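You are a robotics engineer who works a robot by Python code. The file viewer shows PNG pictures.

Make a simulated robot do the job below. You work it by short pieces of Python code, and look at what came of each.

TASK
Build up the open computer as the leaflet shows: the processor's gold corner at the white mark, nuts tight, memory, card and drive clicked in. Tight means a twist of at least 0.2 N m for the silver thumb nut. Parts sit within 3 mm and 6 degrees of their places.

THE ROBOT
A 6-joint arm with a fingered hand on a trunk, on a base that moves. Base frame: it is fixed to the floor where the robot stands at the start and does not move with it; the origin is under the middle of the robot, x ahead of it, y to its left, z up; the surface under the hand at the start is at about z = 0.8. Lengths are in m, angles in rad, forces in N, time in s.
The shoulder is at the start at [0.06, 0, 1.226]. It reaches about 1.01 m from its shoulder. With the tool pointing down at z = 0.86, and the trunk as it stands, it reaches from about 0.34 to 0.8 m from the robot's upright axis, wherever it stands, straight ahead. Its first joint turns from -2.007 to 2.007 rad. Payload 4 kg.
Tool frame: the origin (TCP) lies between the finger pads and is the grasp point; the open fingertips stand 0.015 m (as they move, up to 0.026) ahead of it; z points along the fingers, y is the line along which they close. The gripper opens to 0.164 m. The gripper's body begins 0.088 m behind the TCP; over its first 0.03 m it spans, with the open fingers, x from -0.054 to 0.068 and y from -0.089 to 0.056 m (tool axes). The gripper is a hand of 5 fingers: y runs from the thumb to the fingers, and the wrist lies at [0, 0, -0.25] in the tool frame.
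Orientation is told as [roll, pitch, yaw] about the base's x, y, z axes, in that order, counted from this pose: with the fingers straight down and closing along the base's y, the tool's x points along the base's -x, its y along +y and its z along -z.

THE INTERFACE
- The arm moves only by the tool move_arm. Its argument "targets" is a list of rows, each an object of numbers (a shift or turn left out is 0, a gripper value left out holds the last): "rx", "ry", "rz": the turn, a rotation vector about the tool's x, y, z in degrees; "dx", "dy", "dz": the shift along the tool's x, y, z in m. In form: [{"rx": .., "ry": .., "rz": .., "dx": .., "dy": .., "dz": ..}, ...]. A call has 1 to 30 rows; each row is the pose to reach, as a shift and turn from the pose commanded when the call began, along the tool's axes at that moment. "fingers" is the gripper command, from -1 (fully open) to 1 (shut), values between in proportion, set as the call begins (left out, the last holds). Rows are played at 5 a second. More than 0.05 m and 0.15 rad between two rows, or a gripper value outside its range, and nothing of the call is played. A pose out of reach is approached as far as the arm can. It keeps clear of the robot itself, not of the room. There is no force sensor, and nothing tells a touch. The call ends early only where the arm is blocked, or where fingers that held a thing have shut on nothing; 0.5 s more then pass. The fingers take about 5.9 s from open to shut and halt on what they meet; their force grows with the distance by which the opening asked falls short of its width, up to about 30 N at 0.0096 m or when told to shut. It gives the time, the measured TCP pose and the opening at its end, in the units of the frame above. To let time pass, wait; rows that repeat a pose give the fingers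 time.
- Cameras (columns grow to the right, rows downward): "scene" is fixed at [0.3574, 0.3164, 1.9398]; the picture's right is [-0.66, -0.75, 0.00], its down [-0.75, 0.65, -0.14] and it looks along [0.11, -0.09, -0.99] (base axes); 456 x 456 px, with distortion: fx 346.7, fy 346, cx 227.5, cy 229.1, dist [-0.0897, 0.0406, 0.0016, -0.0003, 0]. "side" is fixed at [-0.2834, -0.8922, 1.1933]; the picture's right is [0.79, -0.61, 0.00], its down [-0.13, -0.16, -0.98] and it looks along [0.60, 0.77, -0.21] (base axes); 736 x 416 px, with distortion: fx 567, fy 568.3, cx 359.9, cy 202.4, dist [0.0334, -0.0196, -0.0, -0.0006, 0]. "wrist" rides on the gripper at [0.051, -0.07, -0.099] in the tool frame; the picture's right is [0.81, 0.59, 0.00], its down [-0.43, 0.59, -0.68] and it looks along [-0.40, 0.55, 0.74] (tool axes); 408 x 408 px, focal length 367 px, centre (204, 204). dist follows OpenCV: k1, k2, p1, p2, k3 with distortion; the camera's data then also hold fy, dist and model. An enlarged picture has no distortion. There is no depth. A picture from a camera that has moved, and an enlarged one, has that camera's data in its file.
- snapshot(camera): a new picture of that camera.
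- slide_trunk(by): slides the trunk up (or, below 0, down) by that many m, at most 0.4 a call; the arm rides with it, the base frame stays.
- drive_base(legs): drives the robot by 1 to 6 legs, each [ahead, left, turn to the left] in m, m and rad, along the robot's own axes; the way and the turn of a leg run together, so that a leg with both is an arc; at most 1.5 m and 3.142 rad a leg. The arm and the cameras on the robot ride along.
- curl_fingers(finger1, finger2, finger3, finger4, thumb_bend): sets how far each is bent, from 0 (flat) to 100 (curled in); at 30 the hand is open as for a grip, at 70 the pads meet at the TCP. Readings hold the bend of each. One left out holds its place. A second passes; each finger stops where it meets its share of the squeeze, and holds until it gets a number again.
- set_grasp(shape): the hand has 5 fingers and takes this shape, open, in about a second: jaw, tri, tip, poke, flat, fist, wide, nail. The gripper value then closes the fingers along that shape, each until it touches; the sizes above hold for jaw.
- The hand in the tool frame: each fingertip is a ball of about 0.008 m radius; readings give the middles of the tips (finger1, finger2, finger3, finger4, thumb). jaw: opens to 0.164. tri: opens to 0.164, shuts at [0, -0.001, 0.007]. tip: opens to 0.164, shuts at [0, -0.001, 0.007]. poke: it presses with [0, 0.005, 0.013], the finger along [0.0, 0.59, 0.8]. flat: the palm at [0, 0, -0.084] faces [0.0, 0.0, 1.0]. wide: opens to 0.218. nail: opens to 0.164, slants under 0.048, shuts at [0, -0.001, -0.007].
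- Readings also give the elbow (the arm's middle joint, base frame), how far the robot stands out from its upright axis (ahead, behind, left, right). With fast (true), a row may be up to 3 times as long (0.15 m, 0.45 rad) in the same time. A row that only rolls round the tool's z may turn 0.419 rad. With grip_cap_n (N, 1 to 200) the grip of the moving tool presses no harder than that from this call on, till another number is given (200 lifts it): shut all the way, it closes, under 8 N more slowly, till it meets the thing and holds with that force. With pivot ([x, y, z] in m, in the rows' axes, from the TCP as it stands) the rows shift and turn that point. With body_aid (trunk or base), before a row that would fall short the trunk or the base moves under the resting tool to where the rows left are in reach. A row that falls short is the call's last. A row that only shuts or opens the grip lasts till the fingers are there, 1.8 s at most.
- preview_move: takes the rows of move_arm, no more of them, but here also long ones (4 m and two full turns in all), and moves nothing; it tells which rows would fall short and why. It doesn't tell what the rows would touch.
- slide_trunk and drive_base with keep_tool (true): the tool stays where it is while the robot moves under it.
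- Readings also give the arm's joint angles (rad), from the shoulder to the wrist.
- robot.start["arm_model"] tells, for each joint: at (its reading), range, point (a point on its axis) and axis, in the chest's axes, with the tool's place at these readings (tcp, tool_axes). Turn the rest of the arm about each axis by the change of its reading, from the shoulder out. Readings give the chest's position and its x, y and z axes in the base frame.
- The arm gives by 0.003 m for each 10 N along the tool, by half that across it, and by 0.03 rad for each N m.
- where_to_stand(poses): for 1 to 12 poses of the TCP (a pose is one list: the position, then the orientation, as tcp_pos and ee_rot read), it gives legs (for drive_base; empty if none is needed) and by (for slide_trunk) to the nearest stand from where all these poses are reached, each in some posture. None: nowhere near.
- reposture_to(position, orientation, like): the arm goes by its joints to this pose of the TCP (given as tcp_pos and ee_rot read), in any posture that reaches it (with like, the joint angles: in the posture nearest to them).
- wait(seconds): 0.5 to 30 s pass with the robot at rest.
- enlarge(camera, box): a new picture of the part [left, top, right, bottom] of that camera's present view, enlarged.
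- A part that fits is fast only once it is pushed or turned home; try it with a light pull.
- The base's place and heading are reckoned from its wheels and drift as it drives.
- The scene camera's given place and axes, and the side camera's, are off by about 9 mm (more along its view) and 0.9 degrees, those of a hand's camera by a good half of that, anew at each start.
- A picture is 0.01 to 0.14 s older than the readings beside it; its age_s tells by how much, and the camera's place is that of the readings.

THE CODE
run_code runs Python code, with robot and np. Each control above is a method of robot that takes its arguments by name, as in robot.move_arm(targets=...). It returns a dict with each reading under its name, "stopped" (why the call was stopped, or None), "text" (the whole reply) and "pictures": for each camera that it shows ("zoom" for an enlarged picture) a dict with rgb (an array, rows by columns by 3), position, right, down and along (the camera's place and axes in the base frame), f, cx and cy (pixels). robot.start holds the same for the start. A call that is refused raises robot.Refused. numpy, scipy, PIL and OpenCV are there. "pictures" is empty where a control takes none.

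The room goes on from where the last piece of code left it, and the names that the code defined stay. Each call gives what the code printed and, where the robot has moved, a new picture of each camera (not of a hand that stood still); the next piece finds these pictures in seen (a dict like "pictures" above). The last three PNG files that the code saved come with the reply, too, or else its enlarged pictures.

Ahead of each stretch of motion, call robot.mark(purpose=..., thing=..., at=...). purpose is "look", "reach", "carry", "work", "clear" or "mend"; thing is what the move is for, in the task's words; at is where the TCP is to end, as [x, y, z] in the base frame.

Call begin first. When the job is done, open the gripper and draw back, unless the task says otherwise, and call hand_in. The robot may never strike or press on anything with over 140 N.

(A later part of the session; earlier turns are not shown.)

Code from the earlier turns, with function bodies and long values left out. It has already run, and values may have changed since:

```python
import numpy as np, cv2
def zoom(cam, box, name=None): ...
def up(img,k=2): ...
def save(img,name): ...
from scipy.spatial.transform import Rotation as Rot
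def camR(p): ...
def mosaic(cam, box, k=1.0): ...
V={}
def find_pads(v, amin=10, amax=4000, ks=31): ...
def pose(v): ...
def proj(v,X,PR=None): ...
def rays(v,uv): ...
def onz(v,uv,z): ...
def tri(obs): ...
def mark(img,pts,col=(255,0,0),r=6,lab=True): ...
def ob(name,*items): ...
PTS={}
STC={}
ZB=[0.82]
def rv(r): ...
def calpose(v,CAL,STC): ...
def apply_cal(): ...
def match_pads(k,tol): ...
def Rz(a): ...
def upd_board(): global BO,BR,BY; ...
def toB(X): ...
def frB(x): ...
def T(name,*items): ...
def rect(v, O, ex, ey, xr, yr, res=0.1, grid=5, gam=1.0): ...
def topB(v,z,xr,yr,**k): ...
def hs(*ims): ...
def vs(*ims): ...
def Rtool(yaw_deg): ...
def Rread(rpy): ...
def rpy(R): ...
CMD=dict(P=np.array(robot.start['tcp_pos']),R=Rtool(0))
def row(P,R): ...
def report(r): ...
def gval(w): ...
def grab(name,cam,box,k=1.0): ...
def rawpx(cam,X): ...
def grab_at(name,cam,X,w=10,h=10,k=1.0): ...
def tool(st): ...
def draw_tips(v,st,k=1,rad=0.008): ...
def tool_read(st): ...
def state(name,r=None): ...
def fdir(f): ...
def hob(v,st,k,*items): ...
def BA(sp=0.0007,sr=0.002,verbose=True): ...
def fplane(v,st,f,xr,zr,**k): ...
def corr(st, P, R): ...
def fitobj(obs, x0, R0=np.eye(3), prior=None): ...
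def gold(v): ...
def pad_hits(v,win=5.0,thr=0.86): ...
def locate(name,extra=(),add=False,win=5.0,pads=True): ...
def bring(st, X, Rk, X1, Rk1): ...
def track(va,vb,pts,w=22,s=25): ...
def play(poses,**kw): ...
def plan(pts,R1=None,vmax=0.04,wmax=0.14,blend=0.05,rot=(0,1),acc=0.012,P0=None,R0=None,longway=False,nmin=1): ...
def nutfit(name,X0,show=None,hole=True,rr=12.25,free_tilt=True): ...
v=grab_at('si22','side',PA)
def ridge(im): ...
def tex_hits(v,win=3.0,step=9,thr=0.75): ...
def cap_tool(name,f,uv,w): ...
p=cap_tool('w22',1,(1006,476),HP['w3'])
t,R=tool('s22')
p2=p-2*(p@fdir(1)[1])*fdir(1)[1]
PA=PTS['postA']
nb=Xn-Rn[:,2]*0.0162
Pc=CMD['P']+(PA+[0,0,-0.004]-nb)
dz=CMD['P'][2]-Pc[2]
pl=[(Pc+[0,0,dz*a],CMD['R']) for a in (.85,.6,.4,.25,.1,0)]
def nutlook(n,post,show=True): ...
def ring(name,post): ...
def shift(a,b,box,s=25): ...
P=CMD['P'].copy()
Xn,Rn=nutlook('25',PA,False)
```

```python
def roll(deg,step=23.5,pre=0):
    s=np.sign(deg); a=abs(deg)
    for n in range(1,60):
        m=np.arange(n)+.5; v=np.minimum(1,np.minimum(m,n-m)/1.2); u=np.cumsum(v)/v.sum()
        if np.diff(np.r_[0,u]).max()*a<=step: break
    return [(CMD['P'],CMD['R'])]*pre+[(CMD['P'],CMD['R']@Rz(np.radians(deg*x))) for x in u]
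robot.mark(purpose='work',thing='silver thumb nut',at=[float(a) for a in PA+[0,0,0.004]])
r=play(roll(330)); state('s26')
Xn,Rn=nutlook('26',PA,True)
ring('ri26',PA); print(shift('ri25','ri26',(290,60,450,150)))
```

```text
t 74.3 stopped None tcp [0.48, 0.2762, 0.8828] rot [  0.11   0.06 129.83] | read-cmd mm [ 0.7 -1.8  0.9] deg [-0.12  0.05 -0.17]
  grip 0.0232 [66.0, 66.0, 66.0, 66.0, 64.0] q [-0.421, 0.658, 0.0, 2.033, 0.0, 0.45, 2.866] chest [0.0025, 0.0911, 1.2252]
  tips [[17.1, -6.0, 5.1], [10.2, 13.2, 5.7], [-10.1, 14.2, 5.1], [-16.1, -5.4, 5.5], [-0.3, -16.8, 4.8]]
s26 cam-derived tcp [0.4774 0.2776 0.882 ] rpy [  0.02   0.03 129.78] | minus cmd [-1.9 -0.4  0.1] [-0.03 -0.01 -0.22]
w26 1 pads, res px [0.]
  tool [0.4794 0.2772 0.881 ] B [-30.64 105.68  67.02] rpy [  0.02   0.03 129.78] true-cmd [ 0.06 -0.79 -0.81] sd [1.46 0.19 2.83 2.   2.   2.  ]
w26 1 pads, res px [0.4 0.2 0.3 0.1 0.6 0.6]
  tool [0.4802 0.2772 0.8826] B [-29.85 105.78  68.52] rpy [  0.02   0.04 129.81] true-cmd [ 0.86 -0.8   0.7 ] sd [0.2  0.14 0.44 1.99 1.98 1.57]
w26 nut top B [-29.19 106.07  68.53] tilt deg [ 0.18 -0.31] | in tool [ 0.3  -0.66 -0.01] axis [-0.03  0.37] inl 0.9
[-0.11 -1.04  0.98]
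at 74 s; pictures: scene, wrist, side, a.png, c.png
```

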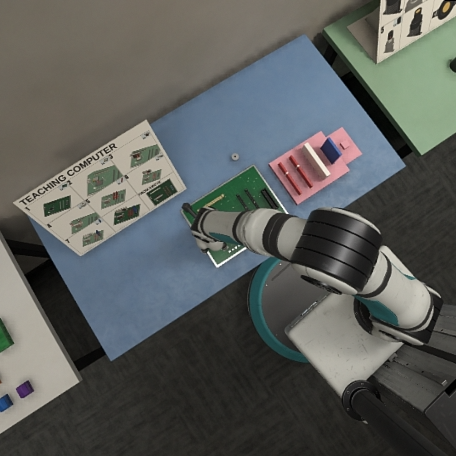

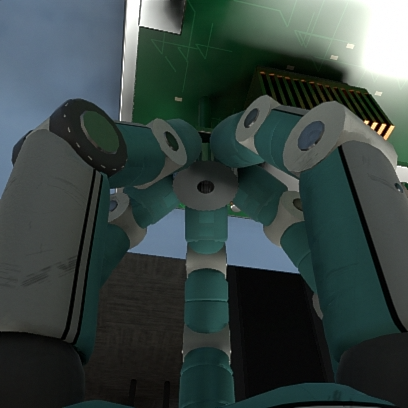

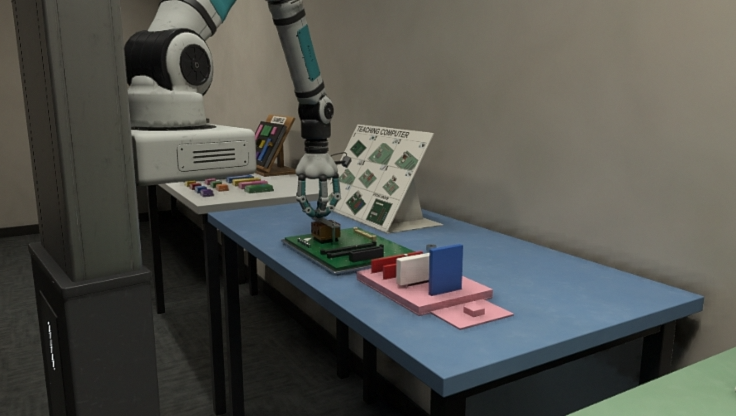

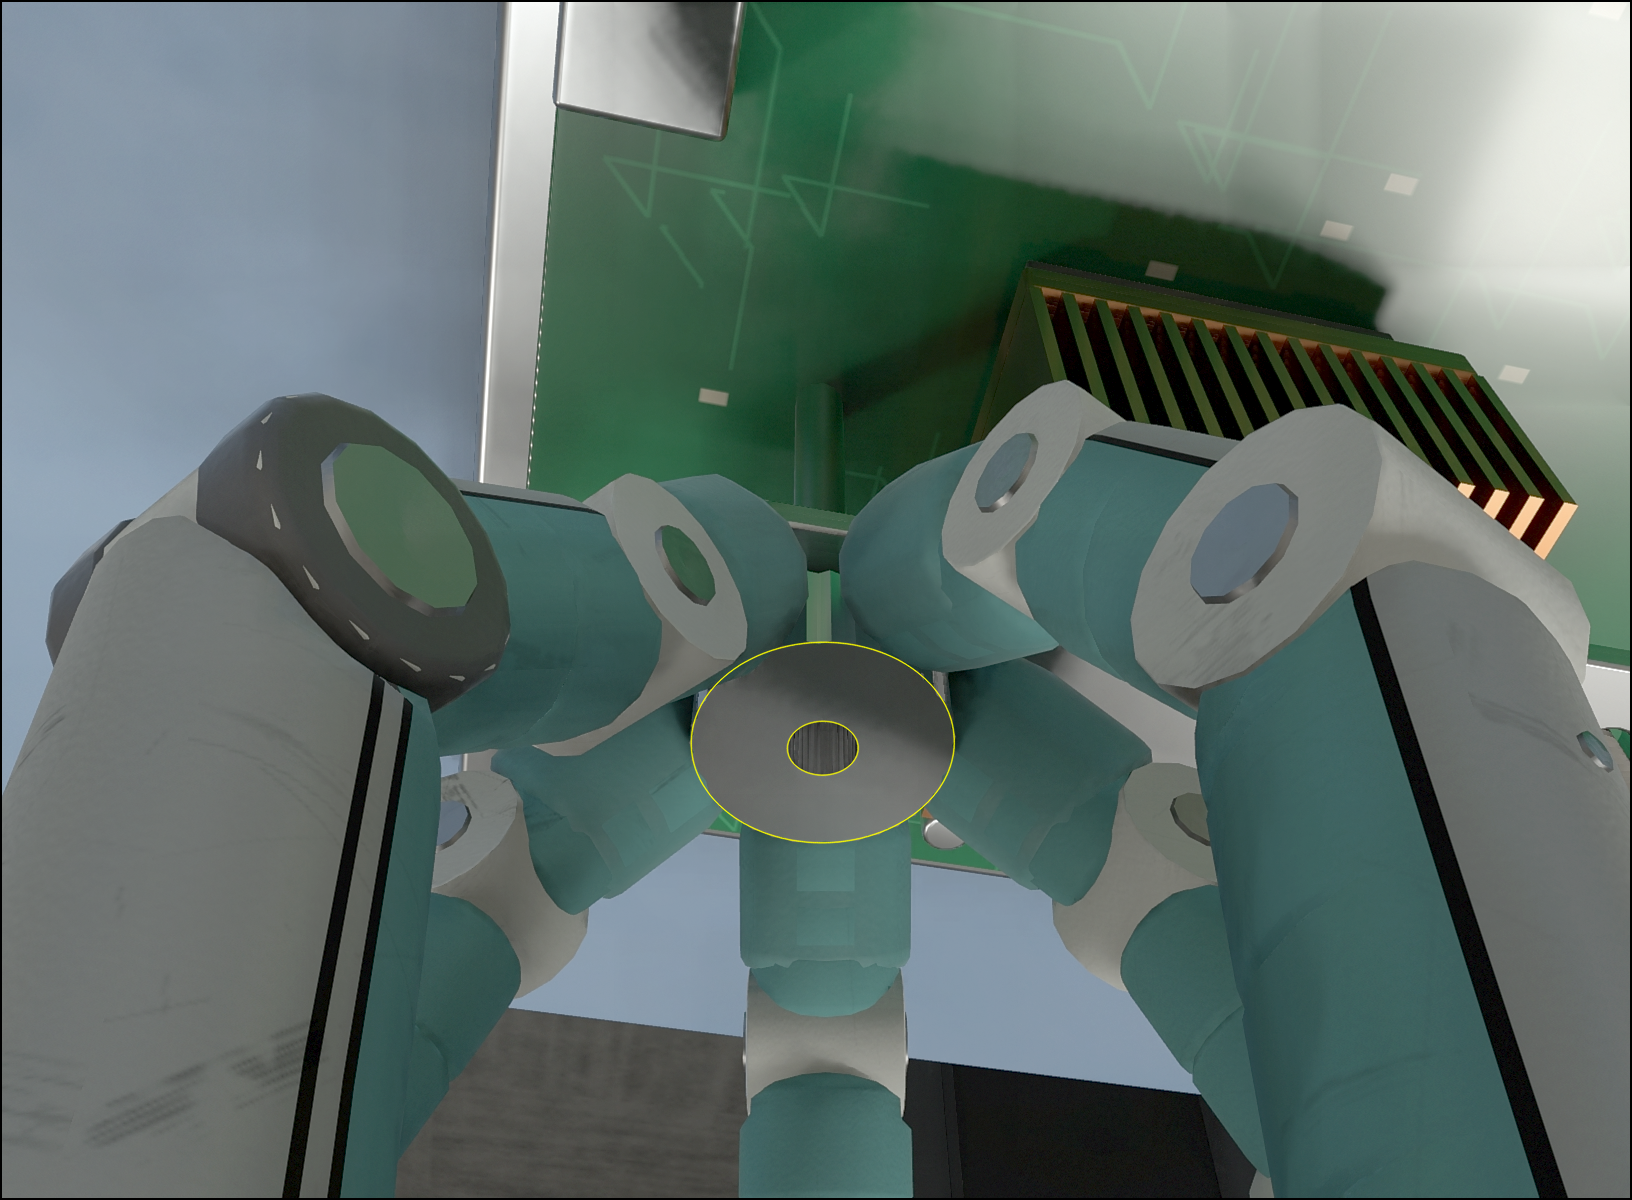

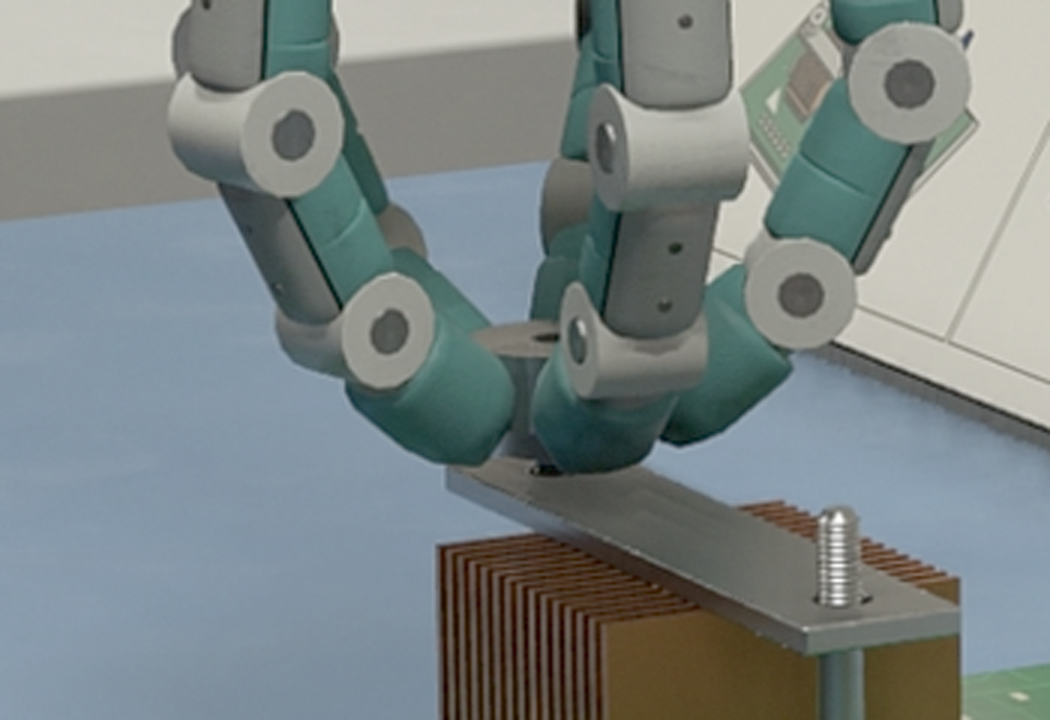

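```python
def knurl(name,Xn,Rn):
    v=V[name]; t,R=tool(v['st']); g=cv2.GaussianBlur(np.sqrt(v['rgb'].astype(np.float32)),(0,0),0.7)
    th=np.linspace(0,2*np.pi,720,endpoint=False); s=np.arange(11.6,12.9,0.02); n=Rn[:,2]; ex=R[:,0]-n*(n@R[:,0]); ey=np.cross(n,ex)
    uv=np.stack([proj(v,Xn+1e-3*a*(np.outer(np.cos(th),ex)+np.outer(np.sin(th),ey))) for a in s],1).astype(np.float32)
    pr=cv2.remap(g,uv[...,0]-.5,uv[...,1]-.5,cv2.INTER_LINEAR); rr=s[np.linalg.norm(pr[:,6:]-pr[:,:-6],axis=2).argmax(1)+3]
    F=np.fft.rfft(rr-rr.mean()); k=20+np.abs(F[20:70]).argmax(); return int(k),round(float(-np.degrees(np.angle(F[k]))/k),2),round(float(np.abs(F[k])/360),3)
print(knurl('w26',Xn,Rn))
CNT=[26]
def stroke(post,zB,deg=330,back=330,cap=15,dxy=(0,0)):
    play(roll(-back,pre=2),fingers=gval(0.032))
    P=CMD['P'].copy(); P[2]=ZB[0]+zB*1e-3; P[:2]+=np.array(dxy)*1e-3
    play([(P,CMD['R'])]*3,fingers=gval(0.012),grip_cap_n=cap)
    r=play(roll(deg)); CNT[0]+=1; n=str(CNT[0]); state('s'+n)
    Xn,Rn=nutlook(n,post,True); print('knurl',knurl('w'+n,Xn,Rn)); return r,Xn
for z in (67.7,66.9,66.1):
    r,Xn=stroke(PA,z,dxy=(0.15,0.08))
    if r['stopped']: break
```

```text
(36, 0.87, 0.086)
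t 79.1 stopped None tcp [0.478, 0.2771, 0.8831] rot [  0.06   0.17 100.15] | read-cmd mm [-1.3 -0.9  1.2] deg [-0.18  0.03  0.15]
  grip 0.0322 [62.0, 62.0, 62.0, 63.0, 62.0] q [-0.422, 0.658, 0.0, 2.037, -0.005, 0.447, -2.89] chest [0.0024, 0.0913, 1.2252]
  tips [[21.7, -7.9, 6.6], [14.0, 19.3, 6.7], [-14.7, 18.5, 7.3], [-21.9, -7.3, 5.2], [-0.1, -23.8, 5.9]]
t 80.6 stopped None tcp [0.479, 0.2774, 0.8823] rot [ 0.06  0.23 99.75] | read-cmd mm [-0.5 -0.7  0.6] deg [-0.24  0.02 -0.25]
  grip 0.0218 [65.0, 66.0, 66.0, 66.0, 64.0] q [-0.422, 0.66, 0.0, 2.037, -0.007, 0.445, -2.887] chest [0.0023, 0.0911, 1.2252]
  tips [[17.1, -5.9, 6.0], [8.6, 12.9, 5.6], [-9.2, 14.1, 6.3], [-16.1, -5.5, 6.3], [-0.6, -18.8, 5.7]]
t 84.2 stopped None tcp [0.4794, 0.2775, 0.8827] rot [  0.29   0.06 129.72] | read-cmd mm [-0.1 -0.6  1. ] deg [-0.23  0.18 -0.28]
  grip 0.0213 [66.0, 66.0, 66.0, 66.0, 64.0] q [-0.419, 0.663, 0.0, 2.03, 0.0, 0.452, 2.868] chest [0.0028, 0.091, 1.2252]
  tips [[16.5, -5.3, 5.7], [8.6, 12.9, 5.6], [-10.0, 13.7, 5.7], [-17.4, -4.8, 5.5], [-0.1, -17.4, 5.5]]
s27 cam-derived tcp [0.4791 0.2764 0.8812] rpy [  0.38  -0.08 129.72] | minus cmd [-0.4 -1.7 -0.5] [-0.18  0.34 -0.28]
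w27 1 pads, res px [0.]
  tool [0.4804 0.2767 0.8806] B [-29.56 105.32  66.56] rpy [  0.37  -0.08 129.72] true-cmd [ 0.94 -1.37 -1.14] sd [1.44 0.2  2.73 2.   2.   2.  ]
w27 1 pads, res px [0.4 0.1 0.1 0.1 0.3 0.3]
  tool [0.4805 0.2768 0.8807] B [-29.49 105.37  66.66] rpy [  0.38  -0.08 129.76] true-cmd [ 1.01 -1.33 -1.04] sd [0.19 0.14 0.42 1.98 1.97 1.57]
w27 nut top B [-28.89 106.17  67.81] tilt deg [-0.09 -0.26] | in tool [-0.1  -0.98 -1.15] axis [-0.31  0.52] inl 0.94
knurl (36, -0.23, 0.114)
t 89.0 stopped None tcp [0.4789, 0.2783, 0.8827] rot [ 0.23  0.23 99.98] | read-cmd mm [-0.6  0.2  1. ] deg [-0.27  0.19 -0.02]
  grip 0.032 [63.0, 62.0, 62.0, 63.0, 62.0] q [-0.422, 0.66, 0.0, 2.032, -0.002, 0.454, -2.892] chest [0.0023, 0.0913, 1.2252]
  tips [[22.1, -7.0, 6.8], [14.2, 19.4, 5.2], [-13.7, 18.8, 7.4], [-21.6, -7.2, 6.0], [-0.2, -23.9, 6.0]]
t 90.9 stopped None tcp [0.4795, 0.2781, 0.8804] rot [ 0.23  0.34 99.98] | read-cmd mm [-0.1 -0.1 -0.5] deg [-0.38  0.17 -0.02]
  grip 0.0204 [66.0, 66.0, 66.0, 66.0, 65.0] q [-0.422, 0.665, 0.0, 2.028, -0.005, 0.452, -2.889] chest [0.0025, 0.0913, 1.2252]
  tips [[17.1, -5.0, 6.1], [9.4, 14.5, 6.1], [-9.4, 12.7, 5.8], [-16.2, -5.0, 6.2], [0.6, -17.7, 5.2]]
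t 94.9 stopped None tcp [0.4791, 0.278, 0.8797] rot [  0.23   0.06 130.18] | read-cmd mm [-0.5 -0.2 -1.2] deg [-0.19  0.14  0.18]
  grip 0.0206 [66.0, 66.0, 67.0, 66.0, 65.0] q [-0.421, 0.665, 0.0, 2.03, -0.002, 0.45, 2.861] chest [0.0025, 0.0914, 1.2251]
  tips [[17.1, -5.0, 6.1], [10.7, 13.7, 5.7], [-9.4, 12.7, 5.8], [-16.2, -5.0, 6.2], [-0.1, -17.1, 6.1]]
s28 cam-derived tcp [0.4773 0.2773 0.8799] rpy [  0.33   0.01 130.17] | minus cmd [-2.3 -0.9 -1. ] [-0.22  0.25  0.17]
w28 1 pads, res px [0.]
  tool [0.4793 0.2776 0.879 ] B [-30.83 106.05  64.95] rpy [  0.33   0.01 130.17] true-cmd [-0.37 -0.55 -1.95] sd [1.47 0.18 2.82 2.   2.   2.  ]
w28 1 pads, res px [0.2 0.  0.2 0.1 0.3 0.5]
  tool [0.4796 0.2776 0.8797] B [-30.45 106.11  65.65] rpy [  0.33   0.01 130.18] true-cmd [ 0.01 -0.54 -1.25] sd [0.19 0.14 0.41 1.98 1.97 1.52]
w28 nut top B [-28.72 106.22  67.2 ] tilt deg [-0.07 -0.52] | in tool [ 1.21 -1.23 -1.55] axis [-0.37  0.69] inl 0.94
knurl (36, 1.42, 0.116)
t 99.8 stopped None tcp [0.479, 0.2775, 0.8823] rot [  0.34   0.17 100.32] | read-cmd mm [-0.6 -0.7  1.4] deg [-0.23  0.31  0.32]
  grip 0.0316 [62.0, 62.0, 62.0, 63.0, 62.0] q [-0.421, 0.663, 0.0, 2.028, 0.0, 0.456, -2.901] chest [0.0022, 0.0913, 1.2252]
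  tips [[22.5, -6.6, 7.5], [14.2, 19.7, 6.4], [-13.6, 18.7, 6.6], [-21.9, -7.4, 6.6], [0.1, -24.3, 7.2]]
t 101.2 stopped None tcp [0.4795, 0.2771, 0.8813] rot [  0.34   0.06 100.27] | read-cmd mm [-0.3 -1.1  1.2] deg [-0.12  0.33  0.27]
  grip 0.0197 [65.0, 66.0, 66.0, 65.0, 65.0] q [-0.421, 0.665, 0.0, 2.028, 0.002, 0.454, -2.901] chest [0.0023, 0.0912, 1.2252]
  tips [[17.0, -5.8, 5.5], [10.4, 13.0, 5.9], [-10.2, 12.6, 7.1], [-17.6, -5.5, 6.4], [-0.3, -18.0, 5.9]]
t 104.8 stopped None tcp [0.4792, 0.2769, 0.8796] rot [  0.29  -0.23 129.77] | read-cmd mm [-0.6 -1.3 -0.5] deg [-0.01  0.37 -0.22]
  grip 0.0209 [66.0, 66.0, 66.0, 66.0, 65.0] q [-0.419, 0.665, 0.0, 2.032, 0.005, 0.45, 2.859] chest [0.0027, 0.0921, 1.2258]
  tips [[16.8, -6.0, 6.3], [10.4, 13.0, 5.9], [-9.7, 13.4, 6.3], [-15.8, -5.9, 6.3], [0.3, -17.5, 5.1]]
s29 cam-derived tcp [0.479  0.2766 0.8804] rpy [  0.33  -0.15 129.82] | minus cmd [-0.8 -1.6  0.3] [-0.1   0.35 -0.18]
w29 1 pads, res px [0.]
  tool [0.4801 0.277  0.8799] B [-29.94 105.52  65.88] rpy [  0.33  -0.15 129.82] true-cmd [ 0.29 -1.28 -0.22] sd [1.43 0.19 2.71 2.   2.   2.  ]
w29 1 pads, res px [0.4 0.2 0.1 0.3 0.3 0.4]
  tool [0.48   0.277  0.8797] B [-30.04 105.57  65.66] rpy [  0.34  -0.15 129.86] true-cmd [ 0.19 -1.22 -0.44] sd [0.19 0.14 0.41 1.98 1.97 1.58]
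w29 nut top B [-28.81 106.25  66.25] tilt deg [-0.15 -0.26] | in tool [ 0.45 -1.33 -0.6 ] axis [-0.43  0.44] inl 0.9
knurl (36, 2.71, 0.107)
at 105 s; pictures: scene, wrist, side, a.png, c.png
```

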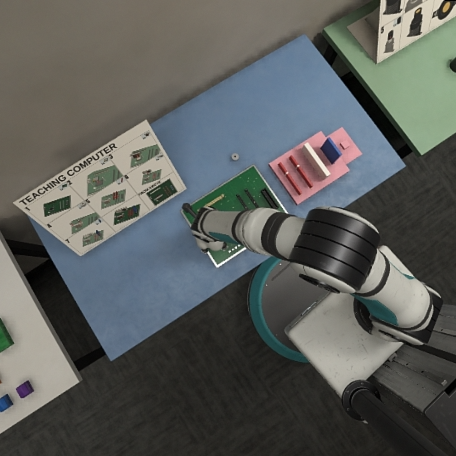

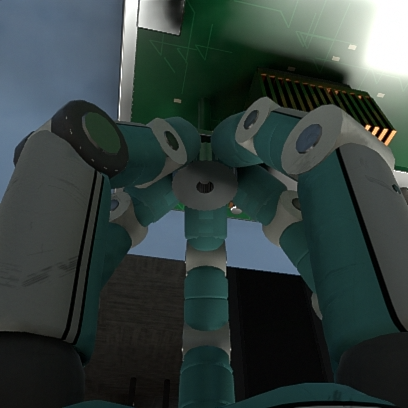

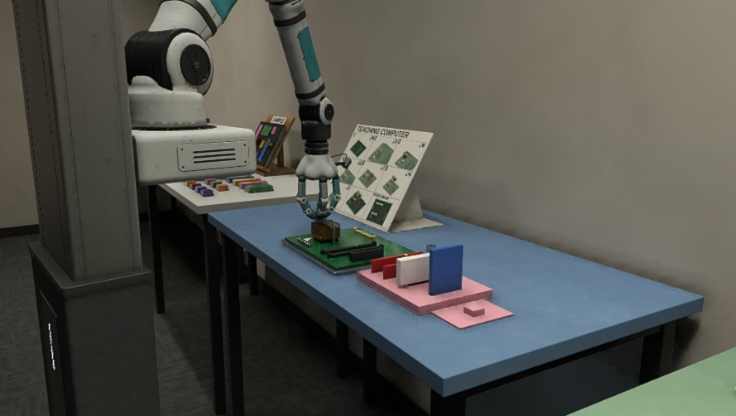

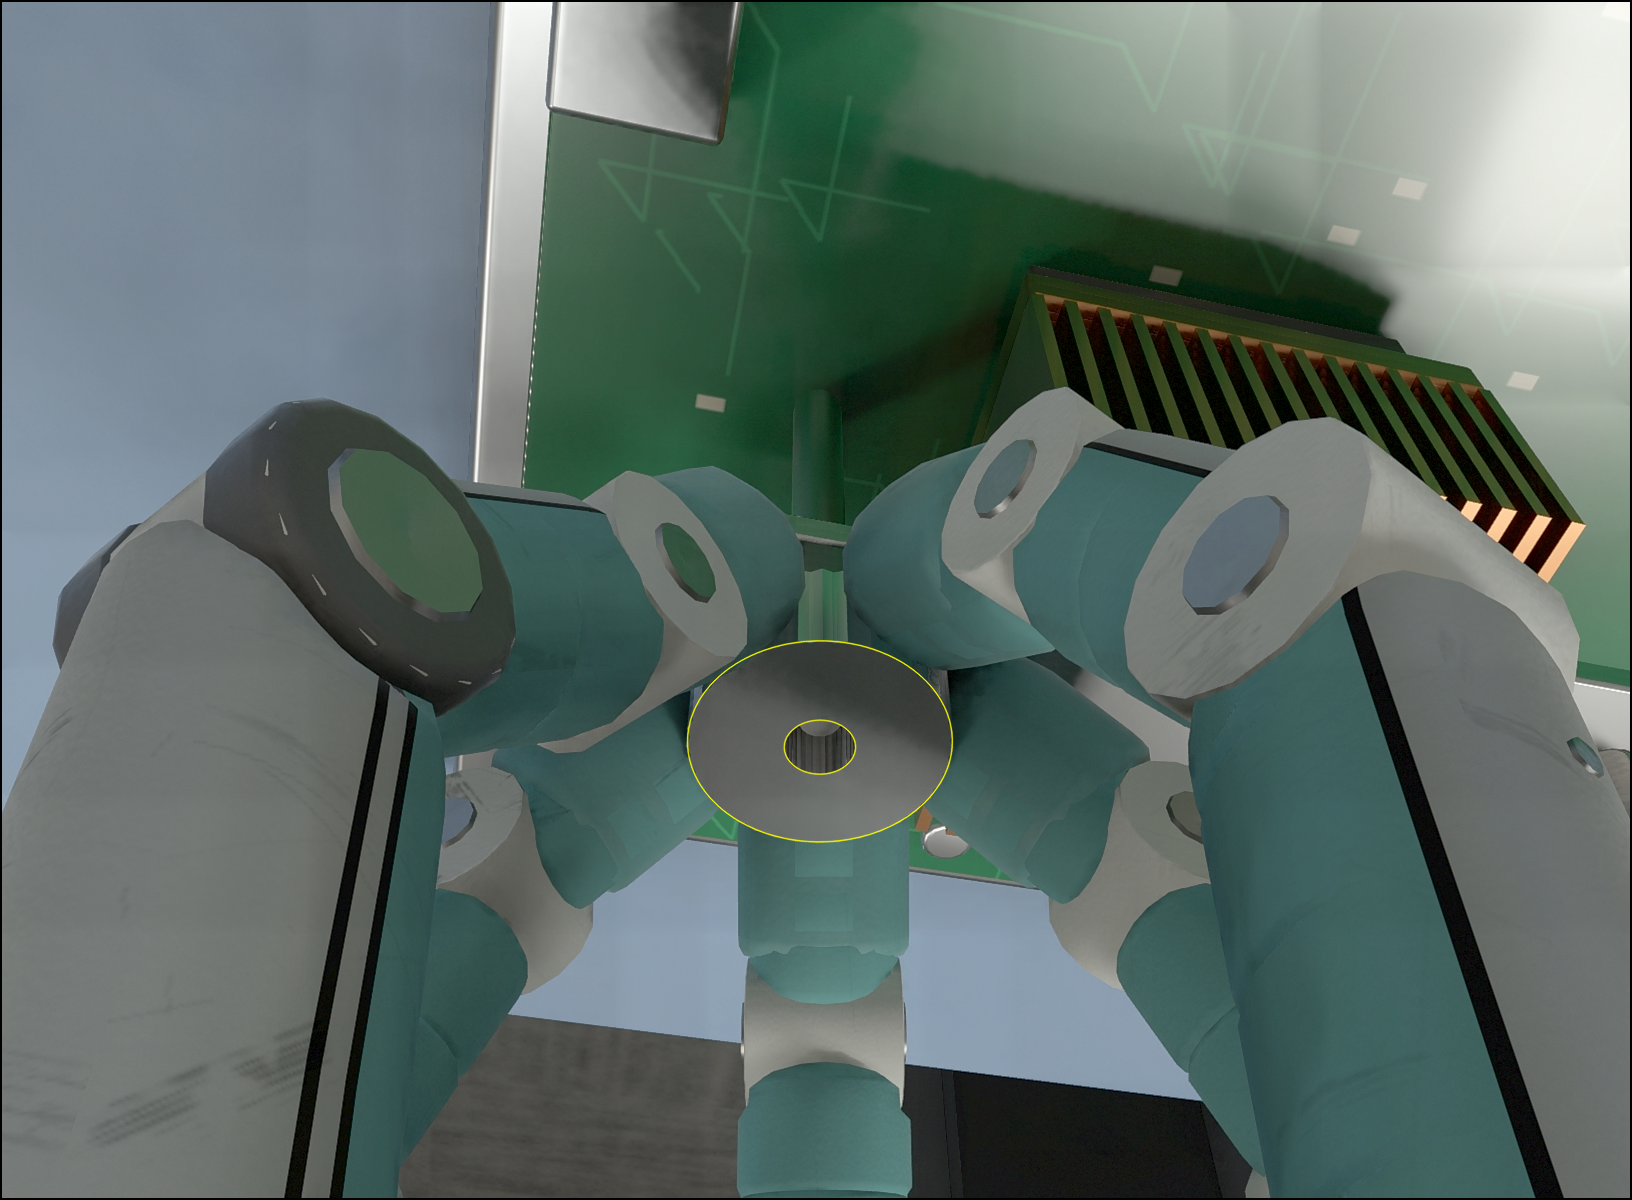

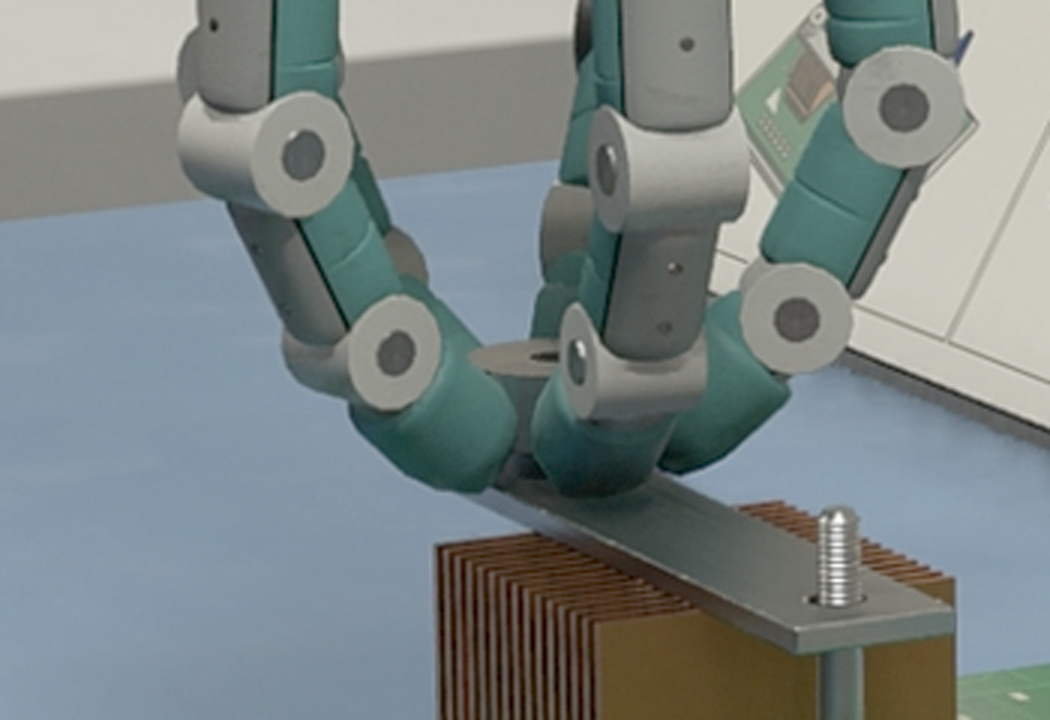

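```python
def look(post,show=True):
    CNT[0]+=1; n=str(CNT[0]); state('s'+n); Xn,Rn=nutlook(n,post,show); print('knurl',knurl('w'+n,Xn,Rn),'yaw err',round(float(np.degrees(Rot.from_matrix(tool('s'+n)[1]@CMD['R'].T).as_rotvec())[2]),2)); return n
play(roll(-330,pre=2),fingers=gval(0.032))
P=CMD['P'].copy(); P[2]=ZB[0]+0.0664
play([(P,CMD['R'])]*3,fingers=gval(0.012),grip_cap_n=15)
n0=look(PA,False)
play(roll(125)); n=look(PA,False)
print('bar end shift',shift('si29','si'+n,(440,280,515,305),s=10),shift('si22','si'+n,(440,280,515,305),s=10))
save(hs(*[(255*(V['w'+k]['rgb'][420:1050,470:1170]/255.)**0.6).astype(np.uint8) for k in (n0,n)]),'a.png')
```

```text
t 110.2 stopped None tcp [0.479, 0.278, 0.8813] rot [ 0.17  0.11 99.64] | read-cmd mm [-0.8 -0.2  1.2] deg [-0.14  0.15 -0.36]
  grip 0.0327 [62.0, 62.0, 62.0, 62.0, 62.0] q [-0.422, 0.665, 0.0, 2.028, -0.003, 0.45, -2.887] chest [0.0022, 0.0925, 1.2267]
  tips [[23.3, -7.1, 7.3], [13.7, 19.6, 6.9], [-14.4, 20.0, 7.1], [-22.4, -7.1, 5.9], [0.3, -24.6, 6.0]]
t 111.7 stopped None tcp [0.4801, 0.2771, 0.8802] rot [ 0.17  0.11 99.64] | read-cmd mm [ 0.3 -1.1 -0.2] deg [-0.14  0.15 -0.36]
  grip 0.0198 [66.0, 66.0, 66.0, 66.0, 65.0] q [-0.421, 0.665, 0.0, 2.032, -0.003, 0.447, -2.887] chest [0.0027, 0.0926, 1.2267]
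  tips [[16.5, -5.8, 6.0], [9.8, 13.8, 5.9], [-9.1, 14.1, 6.3], [-15.5, -4.5, 7.9], [0.1, -16.7, 5.4]]
s30 cam-derived tcp [0.4797 0.2764 0.8793] rpy [ 0.14  0.11 99.68] | minus cmd [-0.1 -1.8 -1.2] [-0.13  0.11 -0.32]
Traceback (most recent call last):
  File "code47", line 8, in nutlook
    v=grab('w'+n,'wrist',[0,0,408,300],k=1.5); locate('w'+n); hits=tex_hits(v); locate('w'+n,hits,win=2)
                                               ~~~~~~^^^^^^^
  File "code33", line 26, in locate
    s=least_squares(res,STC[st],x_scale=1e-3,loss='soft_l1'); s=least_squares(res,s.x,x_scale=1e-3,loss='cauchy',f_scale=2); STC[st]=s.x; apply_cal()
  File "code33", line 25, in res
    def res(x): return np.r_[((proj(v,X,calpose(v,CAL,{st:x}))-uv)/0.7).ravel(),x[:3]/0.003,x[3:]/0.002]
                               ~~~~^^^^^^^^^^^^^^^^^^^^^^^^^^^
  File "code8", line 30, in proj
    c=(np.atleast_2d(X)-P)@R
       ~~~~~~~~~~~~~~~~^~
ValueError: operands could not be broadcast together with shapes (1,0) (3,)
at 112 s; pictures: scene, wrist, side, 727_zoom.png, 728_zoom.png, 729_zoom.png
```

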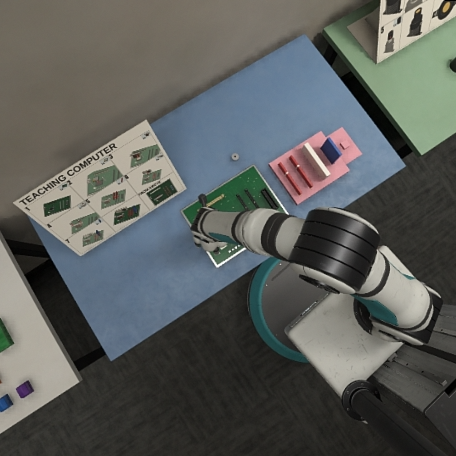

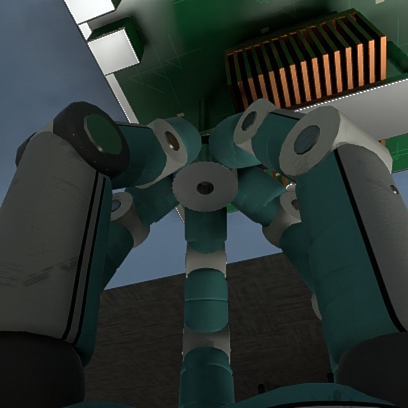

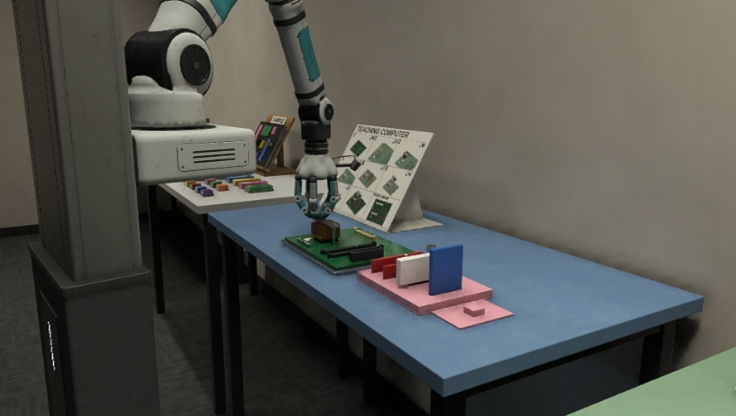

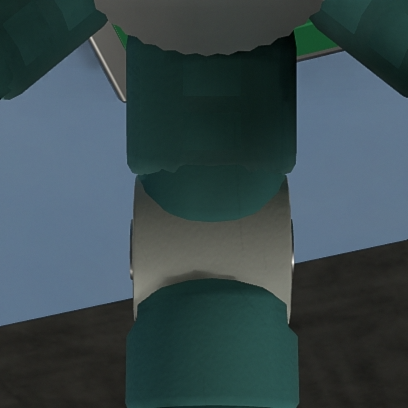

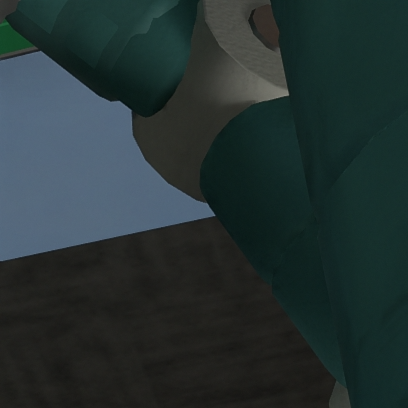

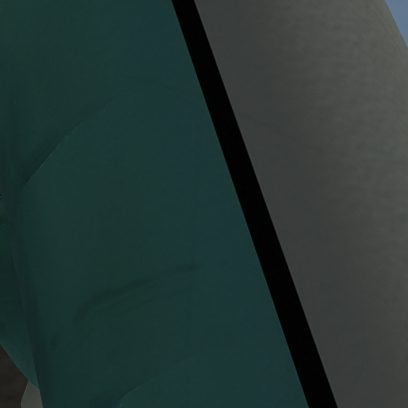

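```python
def loc(name,win=5.0,extra=()):
    v=V[name]; STC.setdefault(v['st'],np.zeros(6))
    try: locate(name,list(extra),win=win)
    except ValueError: pass
    hits=tex_hits(v,win=4)
    try: locate(name,hits+list(extra),win=2)
    except ValueError: print('no fix')
def nutlook(n,post,show=True):
    v=grab('w'+n,'wrist',[0,0,408,408],k=1.5); loc('w'+n)
    t,R=tool(v['st']); Xn,Rn=nutfit('w'+n,t+R@np.array([0,0,0.0005]),'a.png' if show else None,rr=12.32)
    v=grab_at('si'+n,'side',post); save(up((255*(v['rgb']/255.)**0.6).astype(np.uint8)[80:320,190:540],3),'c.png')
    return Xn,Rn
n0=look(PA,False)
play(roll(125)); n=look(PA,False)
print('bar end shift',shift('si29','si'+n,(440,280,515,305),s=10),shift('si22','si'+n,(440,280,515,305),s=10))
save(hs(*[(255*(V['w'+k]['rgb'][420:1050,470:1170]/255.)**0.6).astype(np.uint8) for k in (n0,n)]),'a.png')
```

```text
s31 cam-derived tcp [0.4797 0.2764 0.8793] rpy [ 0.14  0.11 99.68] | minus cmd [-0.1 -1.8 -1.2] [-0.13  0.11 -0.32]
w31 0 pads, res px [0.1 0.1 0.3 0.3]
  tool [0.4804 0.277  0.8794] B [-29.65 105.57  65.37] rpy [ 0.13  0.11 99.66] true-cmd [ 0.58 -1.27 -1.03] sd [0.29 0.26 0.84 1.99 2.   1.87]
w31 nut top B [-29.53 105.84  65.13] tilt deg [ 0.04 -0.05] | in tool [-0.22 -0.2   0.24] axis [0.14 0.19] inl 0.96
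knurl (36, 2.89, 0.121) yaw err -0.34
t 113.5 stopped None tcp [0.4788, 0.2769, 0.8796] rot [ -0.17  -0.11 -24.98] | read-cmd mm [-1.  -1.3 -0.8] deg [-0.2  -0.03  0.02]
  grip 0.02 [66.0, 66.0, 66.0, 66.0, 65.0] q [-0.424, 0.663, 0.0, 2.032, -0.007, 0.445, -0.705] chest [0.0022, 0.0916, 1.2251]
  tips [[15.9, -4.9, 7.4], [8.1, 14.1, 6.7], [-10.5, 13.8, 6.3], [-15.9, -4.1, 5.9], [0.1, -16.7, 5.4]]
s32 cam-derived tcp [0.4802 0.2787 0.8799] rpy [ -0.19  -0.16 -25.06] | minus cmd [ 0.4  0.4 -0.5] [-0.24 -0.07 -0.06]
no fix
w32 nut top B [-29.82 106.91  65.23] tilt deg [-0.16  0.06] | in tool [-0.36 -0.23  0.66] axis [-0.15 -0.01] inl 0.9
knurl (36, 1.64, 0.13) yaw err -0.06
bar end shift [-0.04 -0.02  0.99] [-0.57 -0.03  0.94]
at 114 s; pictures: scene, wrist, side, c.png, a.png
```

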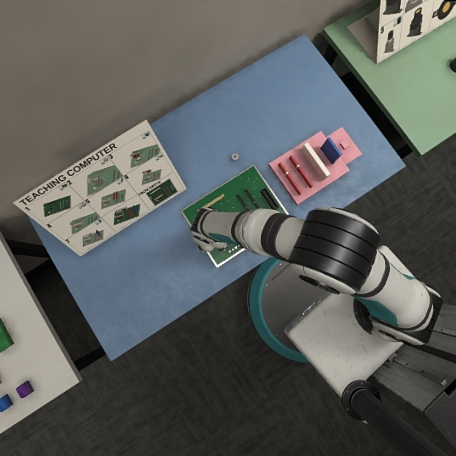

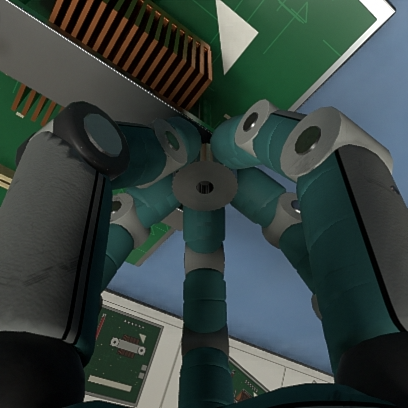

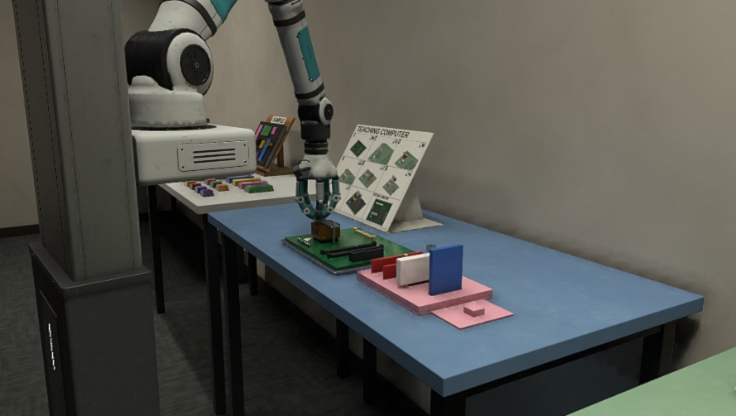

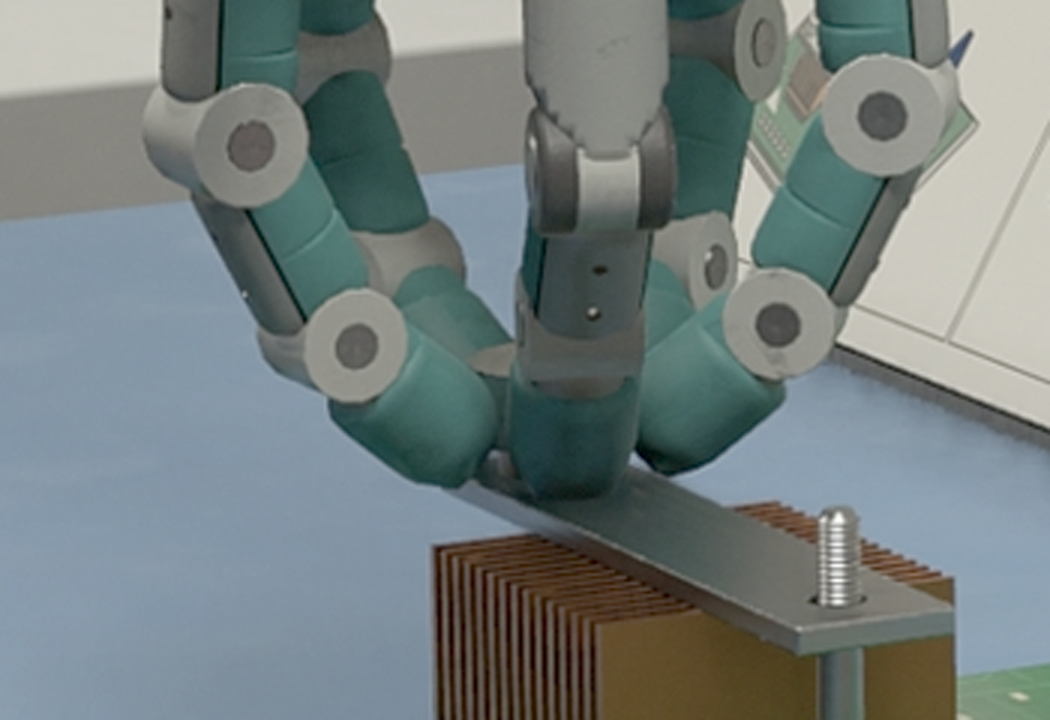

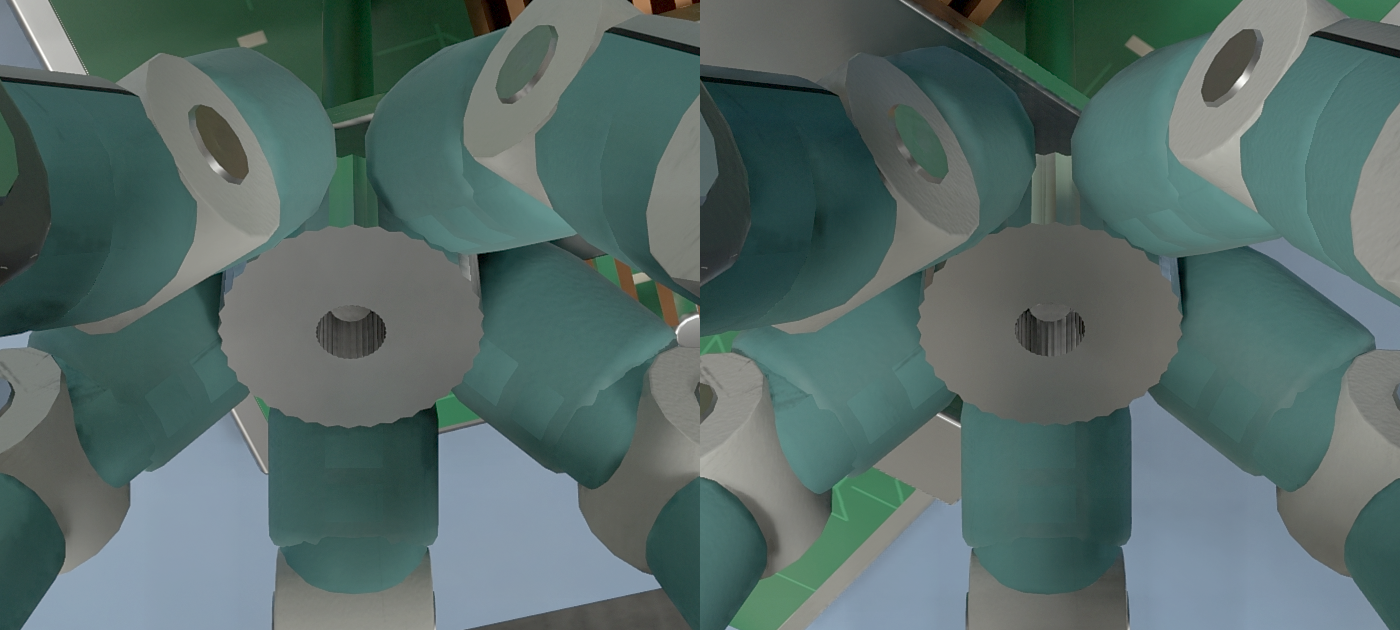

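```python
n0=n
play(roll(100)); n=look(PA,False)
print('bar end shift',shift('si22','si'+n,(440,280,515,305),s=10))
save(hs(*[(255*(V['w'+k]['rgb'][420:1050,470:1170]/255.)**0.6).astype(np.uint8) for k in (n0,n)]),'a.png')
```

```text
t 115.3 stopped None tcp [0.479, 0.2765, 0.8792] rot [   0.11   -0.17 -125.02] | read-cmd mm [-0.8 -1.7 -1.2] deg [-0.21  0.   -0.02]
  grip 0.02 [66.0, 66.0, 66.0, 66.0, 65.0] q [-0.422, 0.665, 0.0, 2.032, -0.005, 0.445, 1.035] chest [0.0023, 0.0914, 1.2251]
  tips [[15.9, -4.9, 7.4], [8.1, 14.1, 6.7], [-10.5, 13.8, 6.3], [-15.8, -5.9, 6.2], [0.1, -16.7, 5.4]]
s33 cam-derived tcp [0.4816 0.2782 0.8786] rpy [   0.09   -0.16 -124.97] | minus cmd [ 1.8 -0.1 -1.9] [-0.18  0.01  0.03]
w33 10 pads, res px [0.2 0.  0.2 0.1 0.3 0.1 0.2 0.1 0.  0.1]
  tool [0.4802 0.2775 0.8793] B [-29.87 106.11  65.23] rpy [   0.04   -0.19 -124.93] true-cmd [ 0.43 -0.71 -1.17] sd [0.13 0.13 0.34 1.19 1.42 0.49]
w33 10 pads, res px [0.  0.1 0.2 0.  0.2 0.1 0.2 0.1 0.1 0.1 0.2 0.  0.2 0.1 0.  0.  0.  0.  0.  0.1 0.1 0.1 0.1 0.1 0.1 0.1 0.1 0.3 0.1 0.1 0.1 0.2 0.1 0.1 0.1]
  tool [0.4802 0.2776 0.8794] B [-29.85 106.14  65.33] rpy [   0.01   -0.2  -124.92] true-cmd [ 0.46 -0.67 -1.07] sd [0.07 0.07 0.21 0.71 0.98 0.26]
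w33 nut top B [-29.76 105.93  64.52] tilt deg [-0.02 -0.09] | in tool [-0.14  0.18  0.81] axis [-0.23 -0.08] inl 0.99
knurl (36, 0.64, 0.145) yaw err 0.08
bar end shift [-0.71  0.85  0.91]
at 115 s; pictures: scene, wrist, side, c.png, a.png
```

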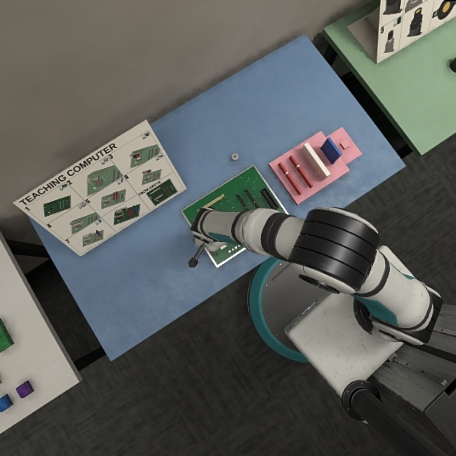

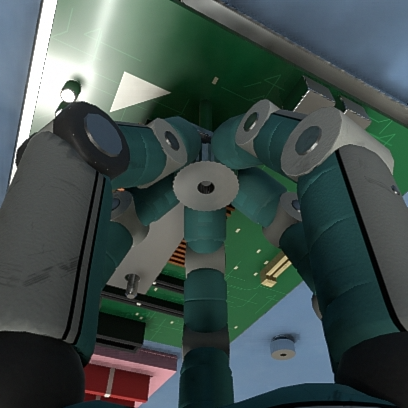

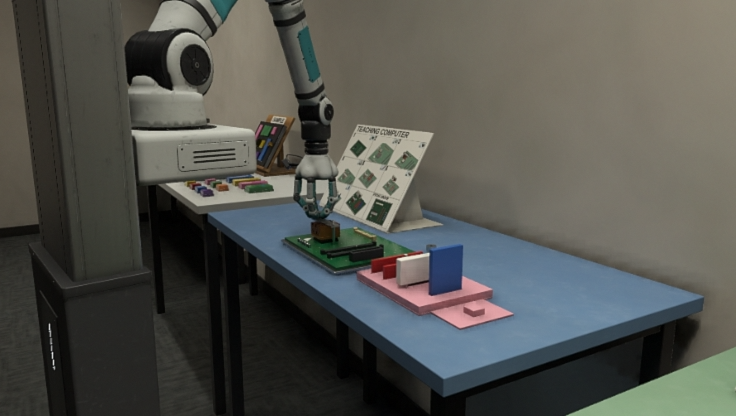

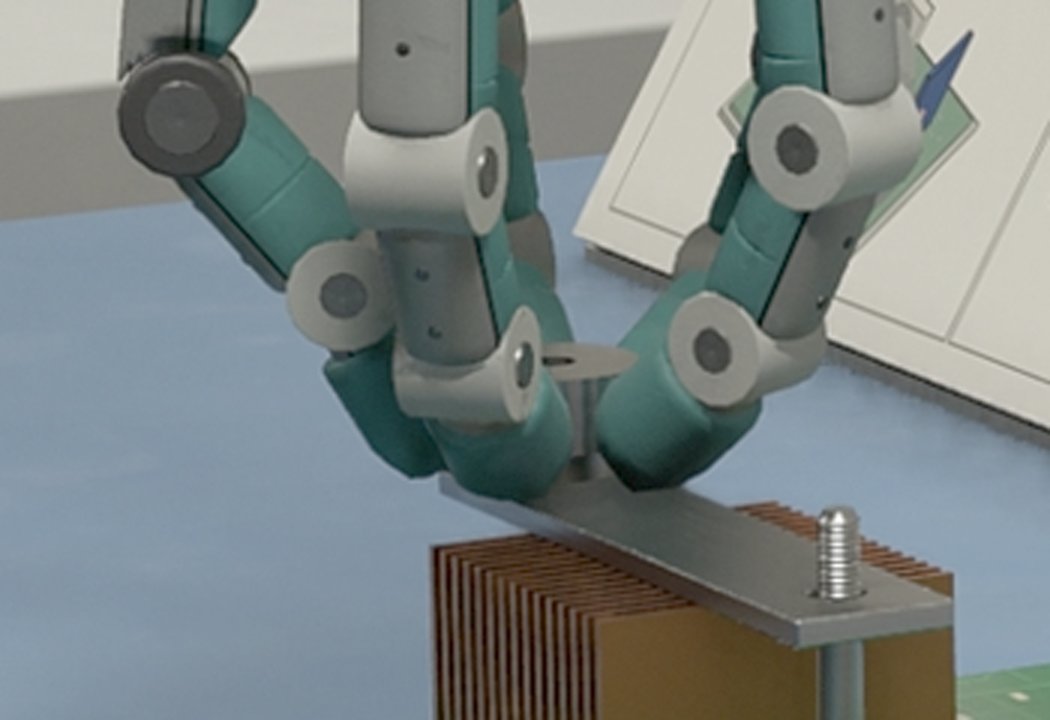

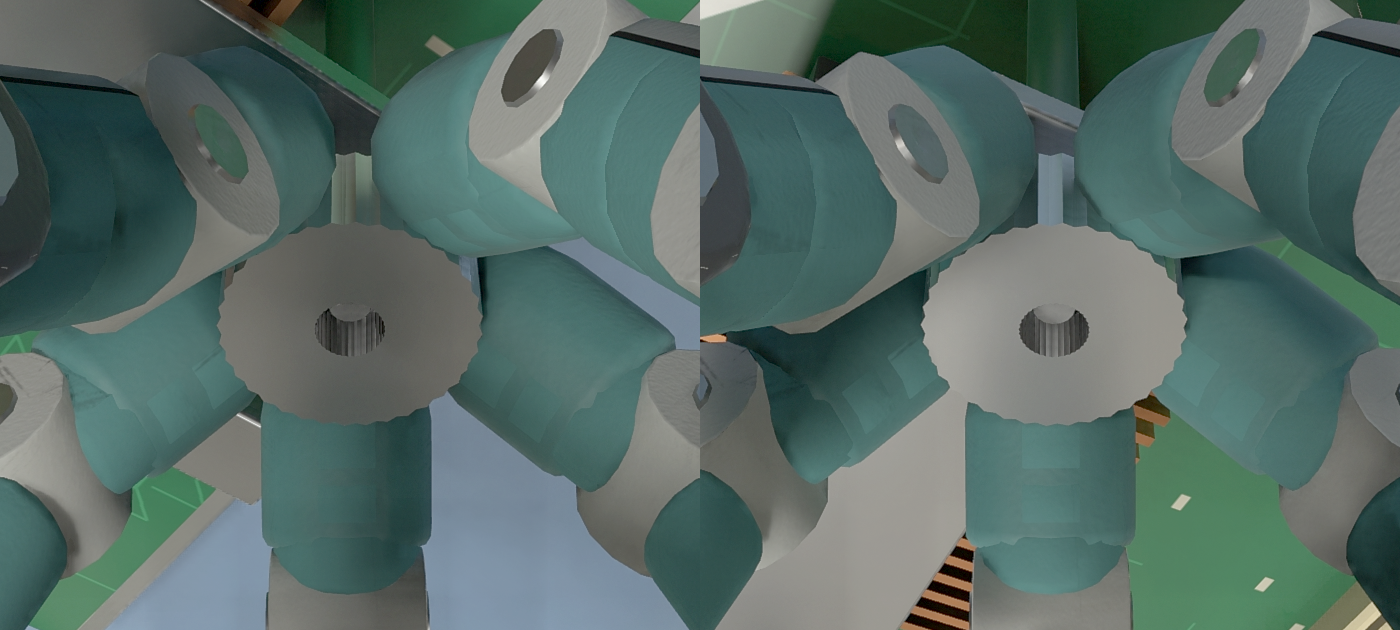

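```python
N2=PTS['nut2']; G=N2+[0,0,0.0020]; P=CMD['P'].copy(); print(N2)
robot.mark(purpose='clear',thing='silver thumb nut',at=[float(P[0]),float(P[1]),0.915])
play([(P,CMD['R'])],fingers=gval(0.037))
robot.mark(purpose='reach',thing='second silver thumb nut',at=[float(a) for a in G])
pl=plan([[P[0],P[1],0.92],[G[0],G[1],0.895],G],Rtool(70),vmax=0.025,acc=0.007,blend=0.035,longway=True,rot=(0.02,0.93)); print(len(pl))
r=play(pl); state('s34')
v=grab('w34','wrist',[104,104,304,304],k=1.5); t,R=tool('s34'); Xn,Rn=nutfit('w34',N2,'a.png',rr=12.32)
v=grab_at('si34','side',PA); save(up((255*(v['rgb']/255.)**0.6).astype(np.uint8)[150:400,250:560],4),'c.png')
print('bar end shift',shift('si22','si34',(440,280,515,305),s=10))
```

```text
[0.6476 0.0388 0.8141]
t 116.6 stopped None tcp [0.4786, 0.277, 0.88] rot [   0.     -0.23 -124.9 ] | read-cmd mm [-1.2 -1.2 -0.4] deg [-0.19  0.13  0.1 ]
  grip 0.0376 [61.0, 61.0, 61.0, 61.0, 61.0] q [-0.422, 0.663, 0.0, 2.032, -0.003, 0.449, 1.035] chest [0.0019, 0.0918, 1.2256]
  tips [[25.1, -8.1, 5.9], [15.9, 21.8, 6.5], [-15.9, 21.0, 7.2], [-25.4, -8.1, 6.9], [-0.5, -25.6, 6.4]]
31
Traceback (most recent call last):
  File "code55", line 7, in <module>
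    r=play(pl); state('s34')
  File "code42", line 12, in play
    r=robot.move_arm(targets=rows,**kw)
Refused: the rows must be a list of 1 to 30 entries
at 117 s; pictures: scene, wrist, side
```

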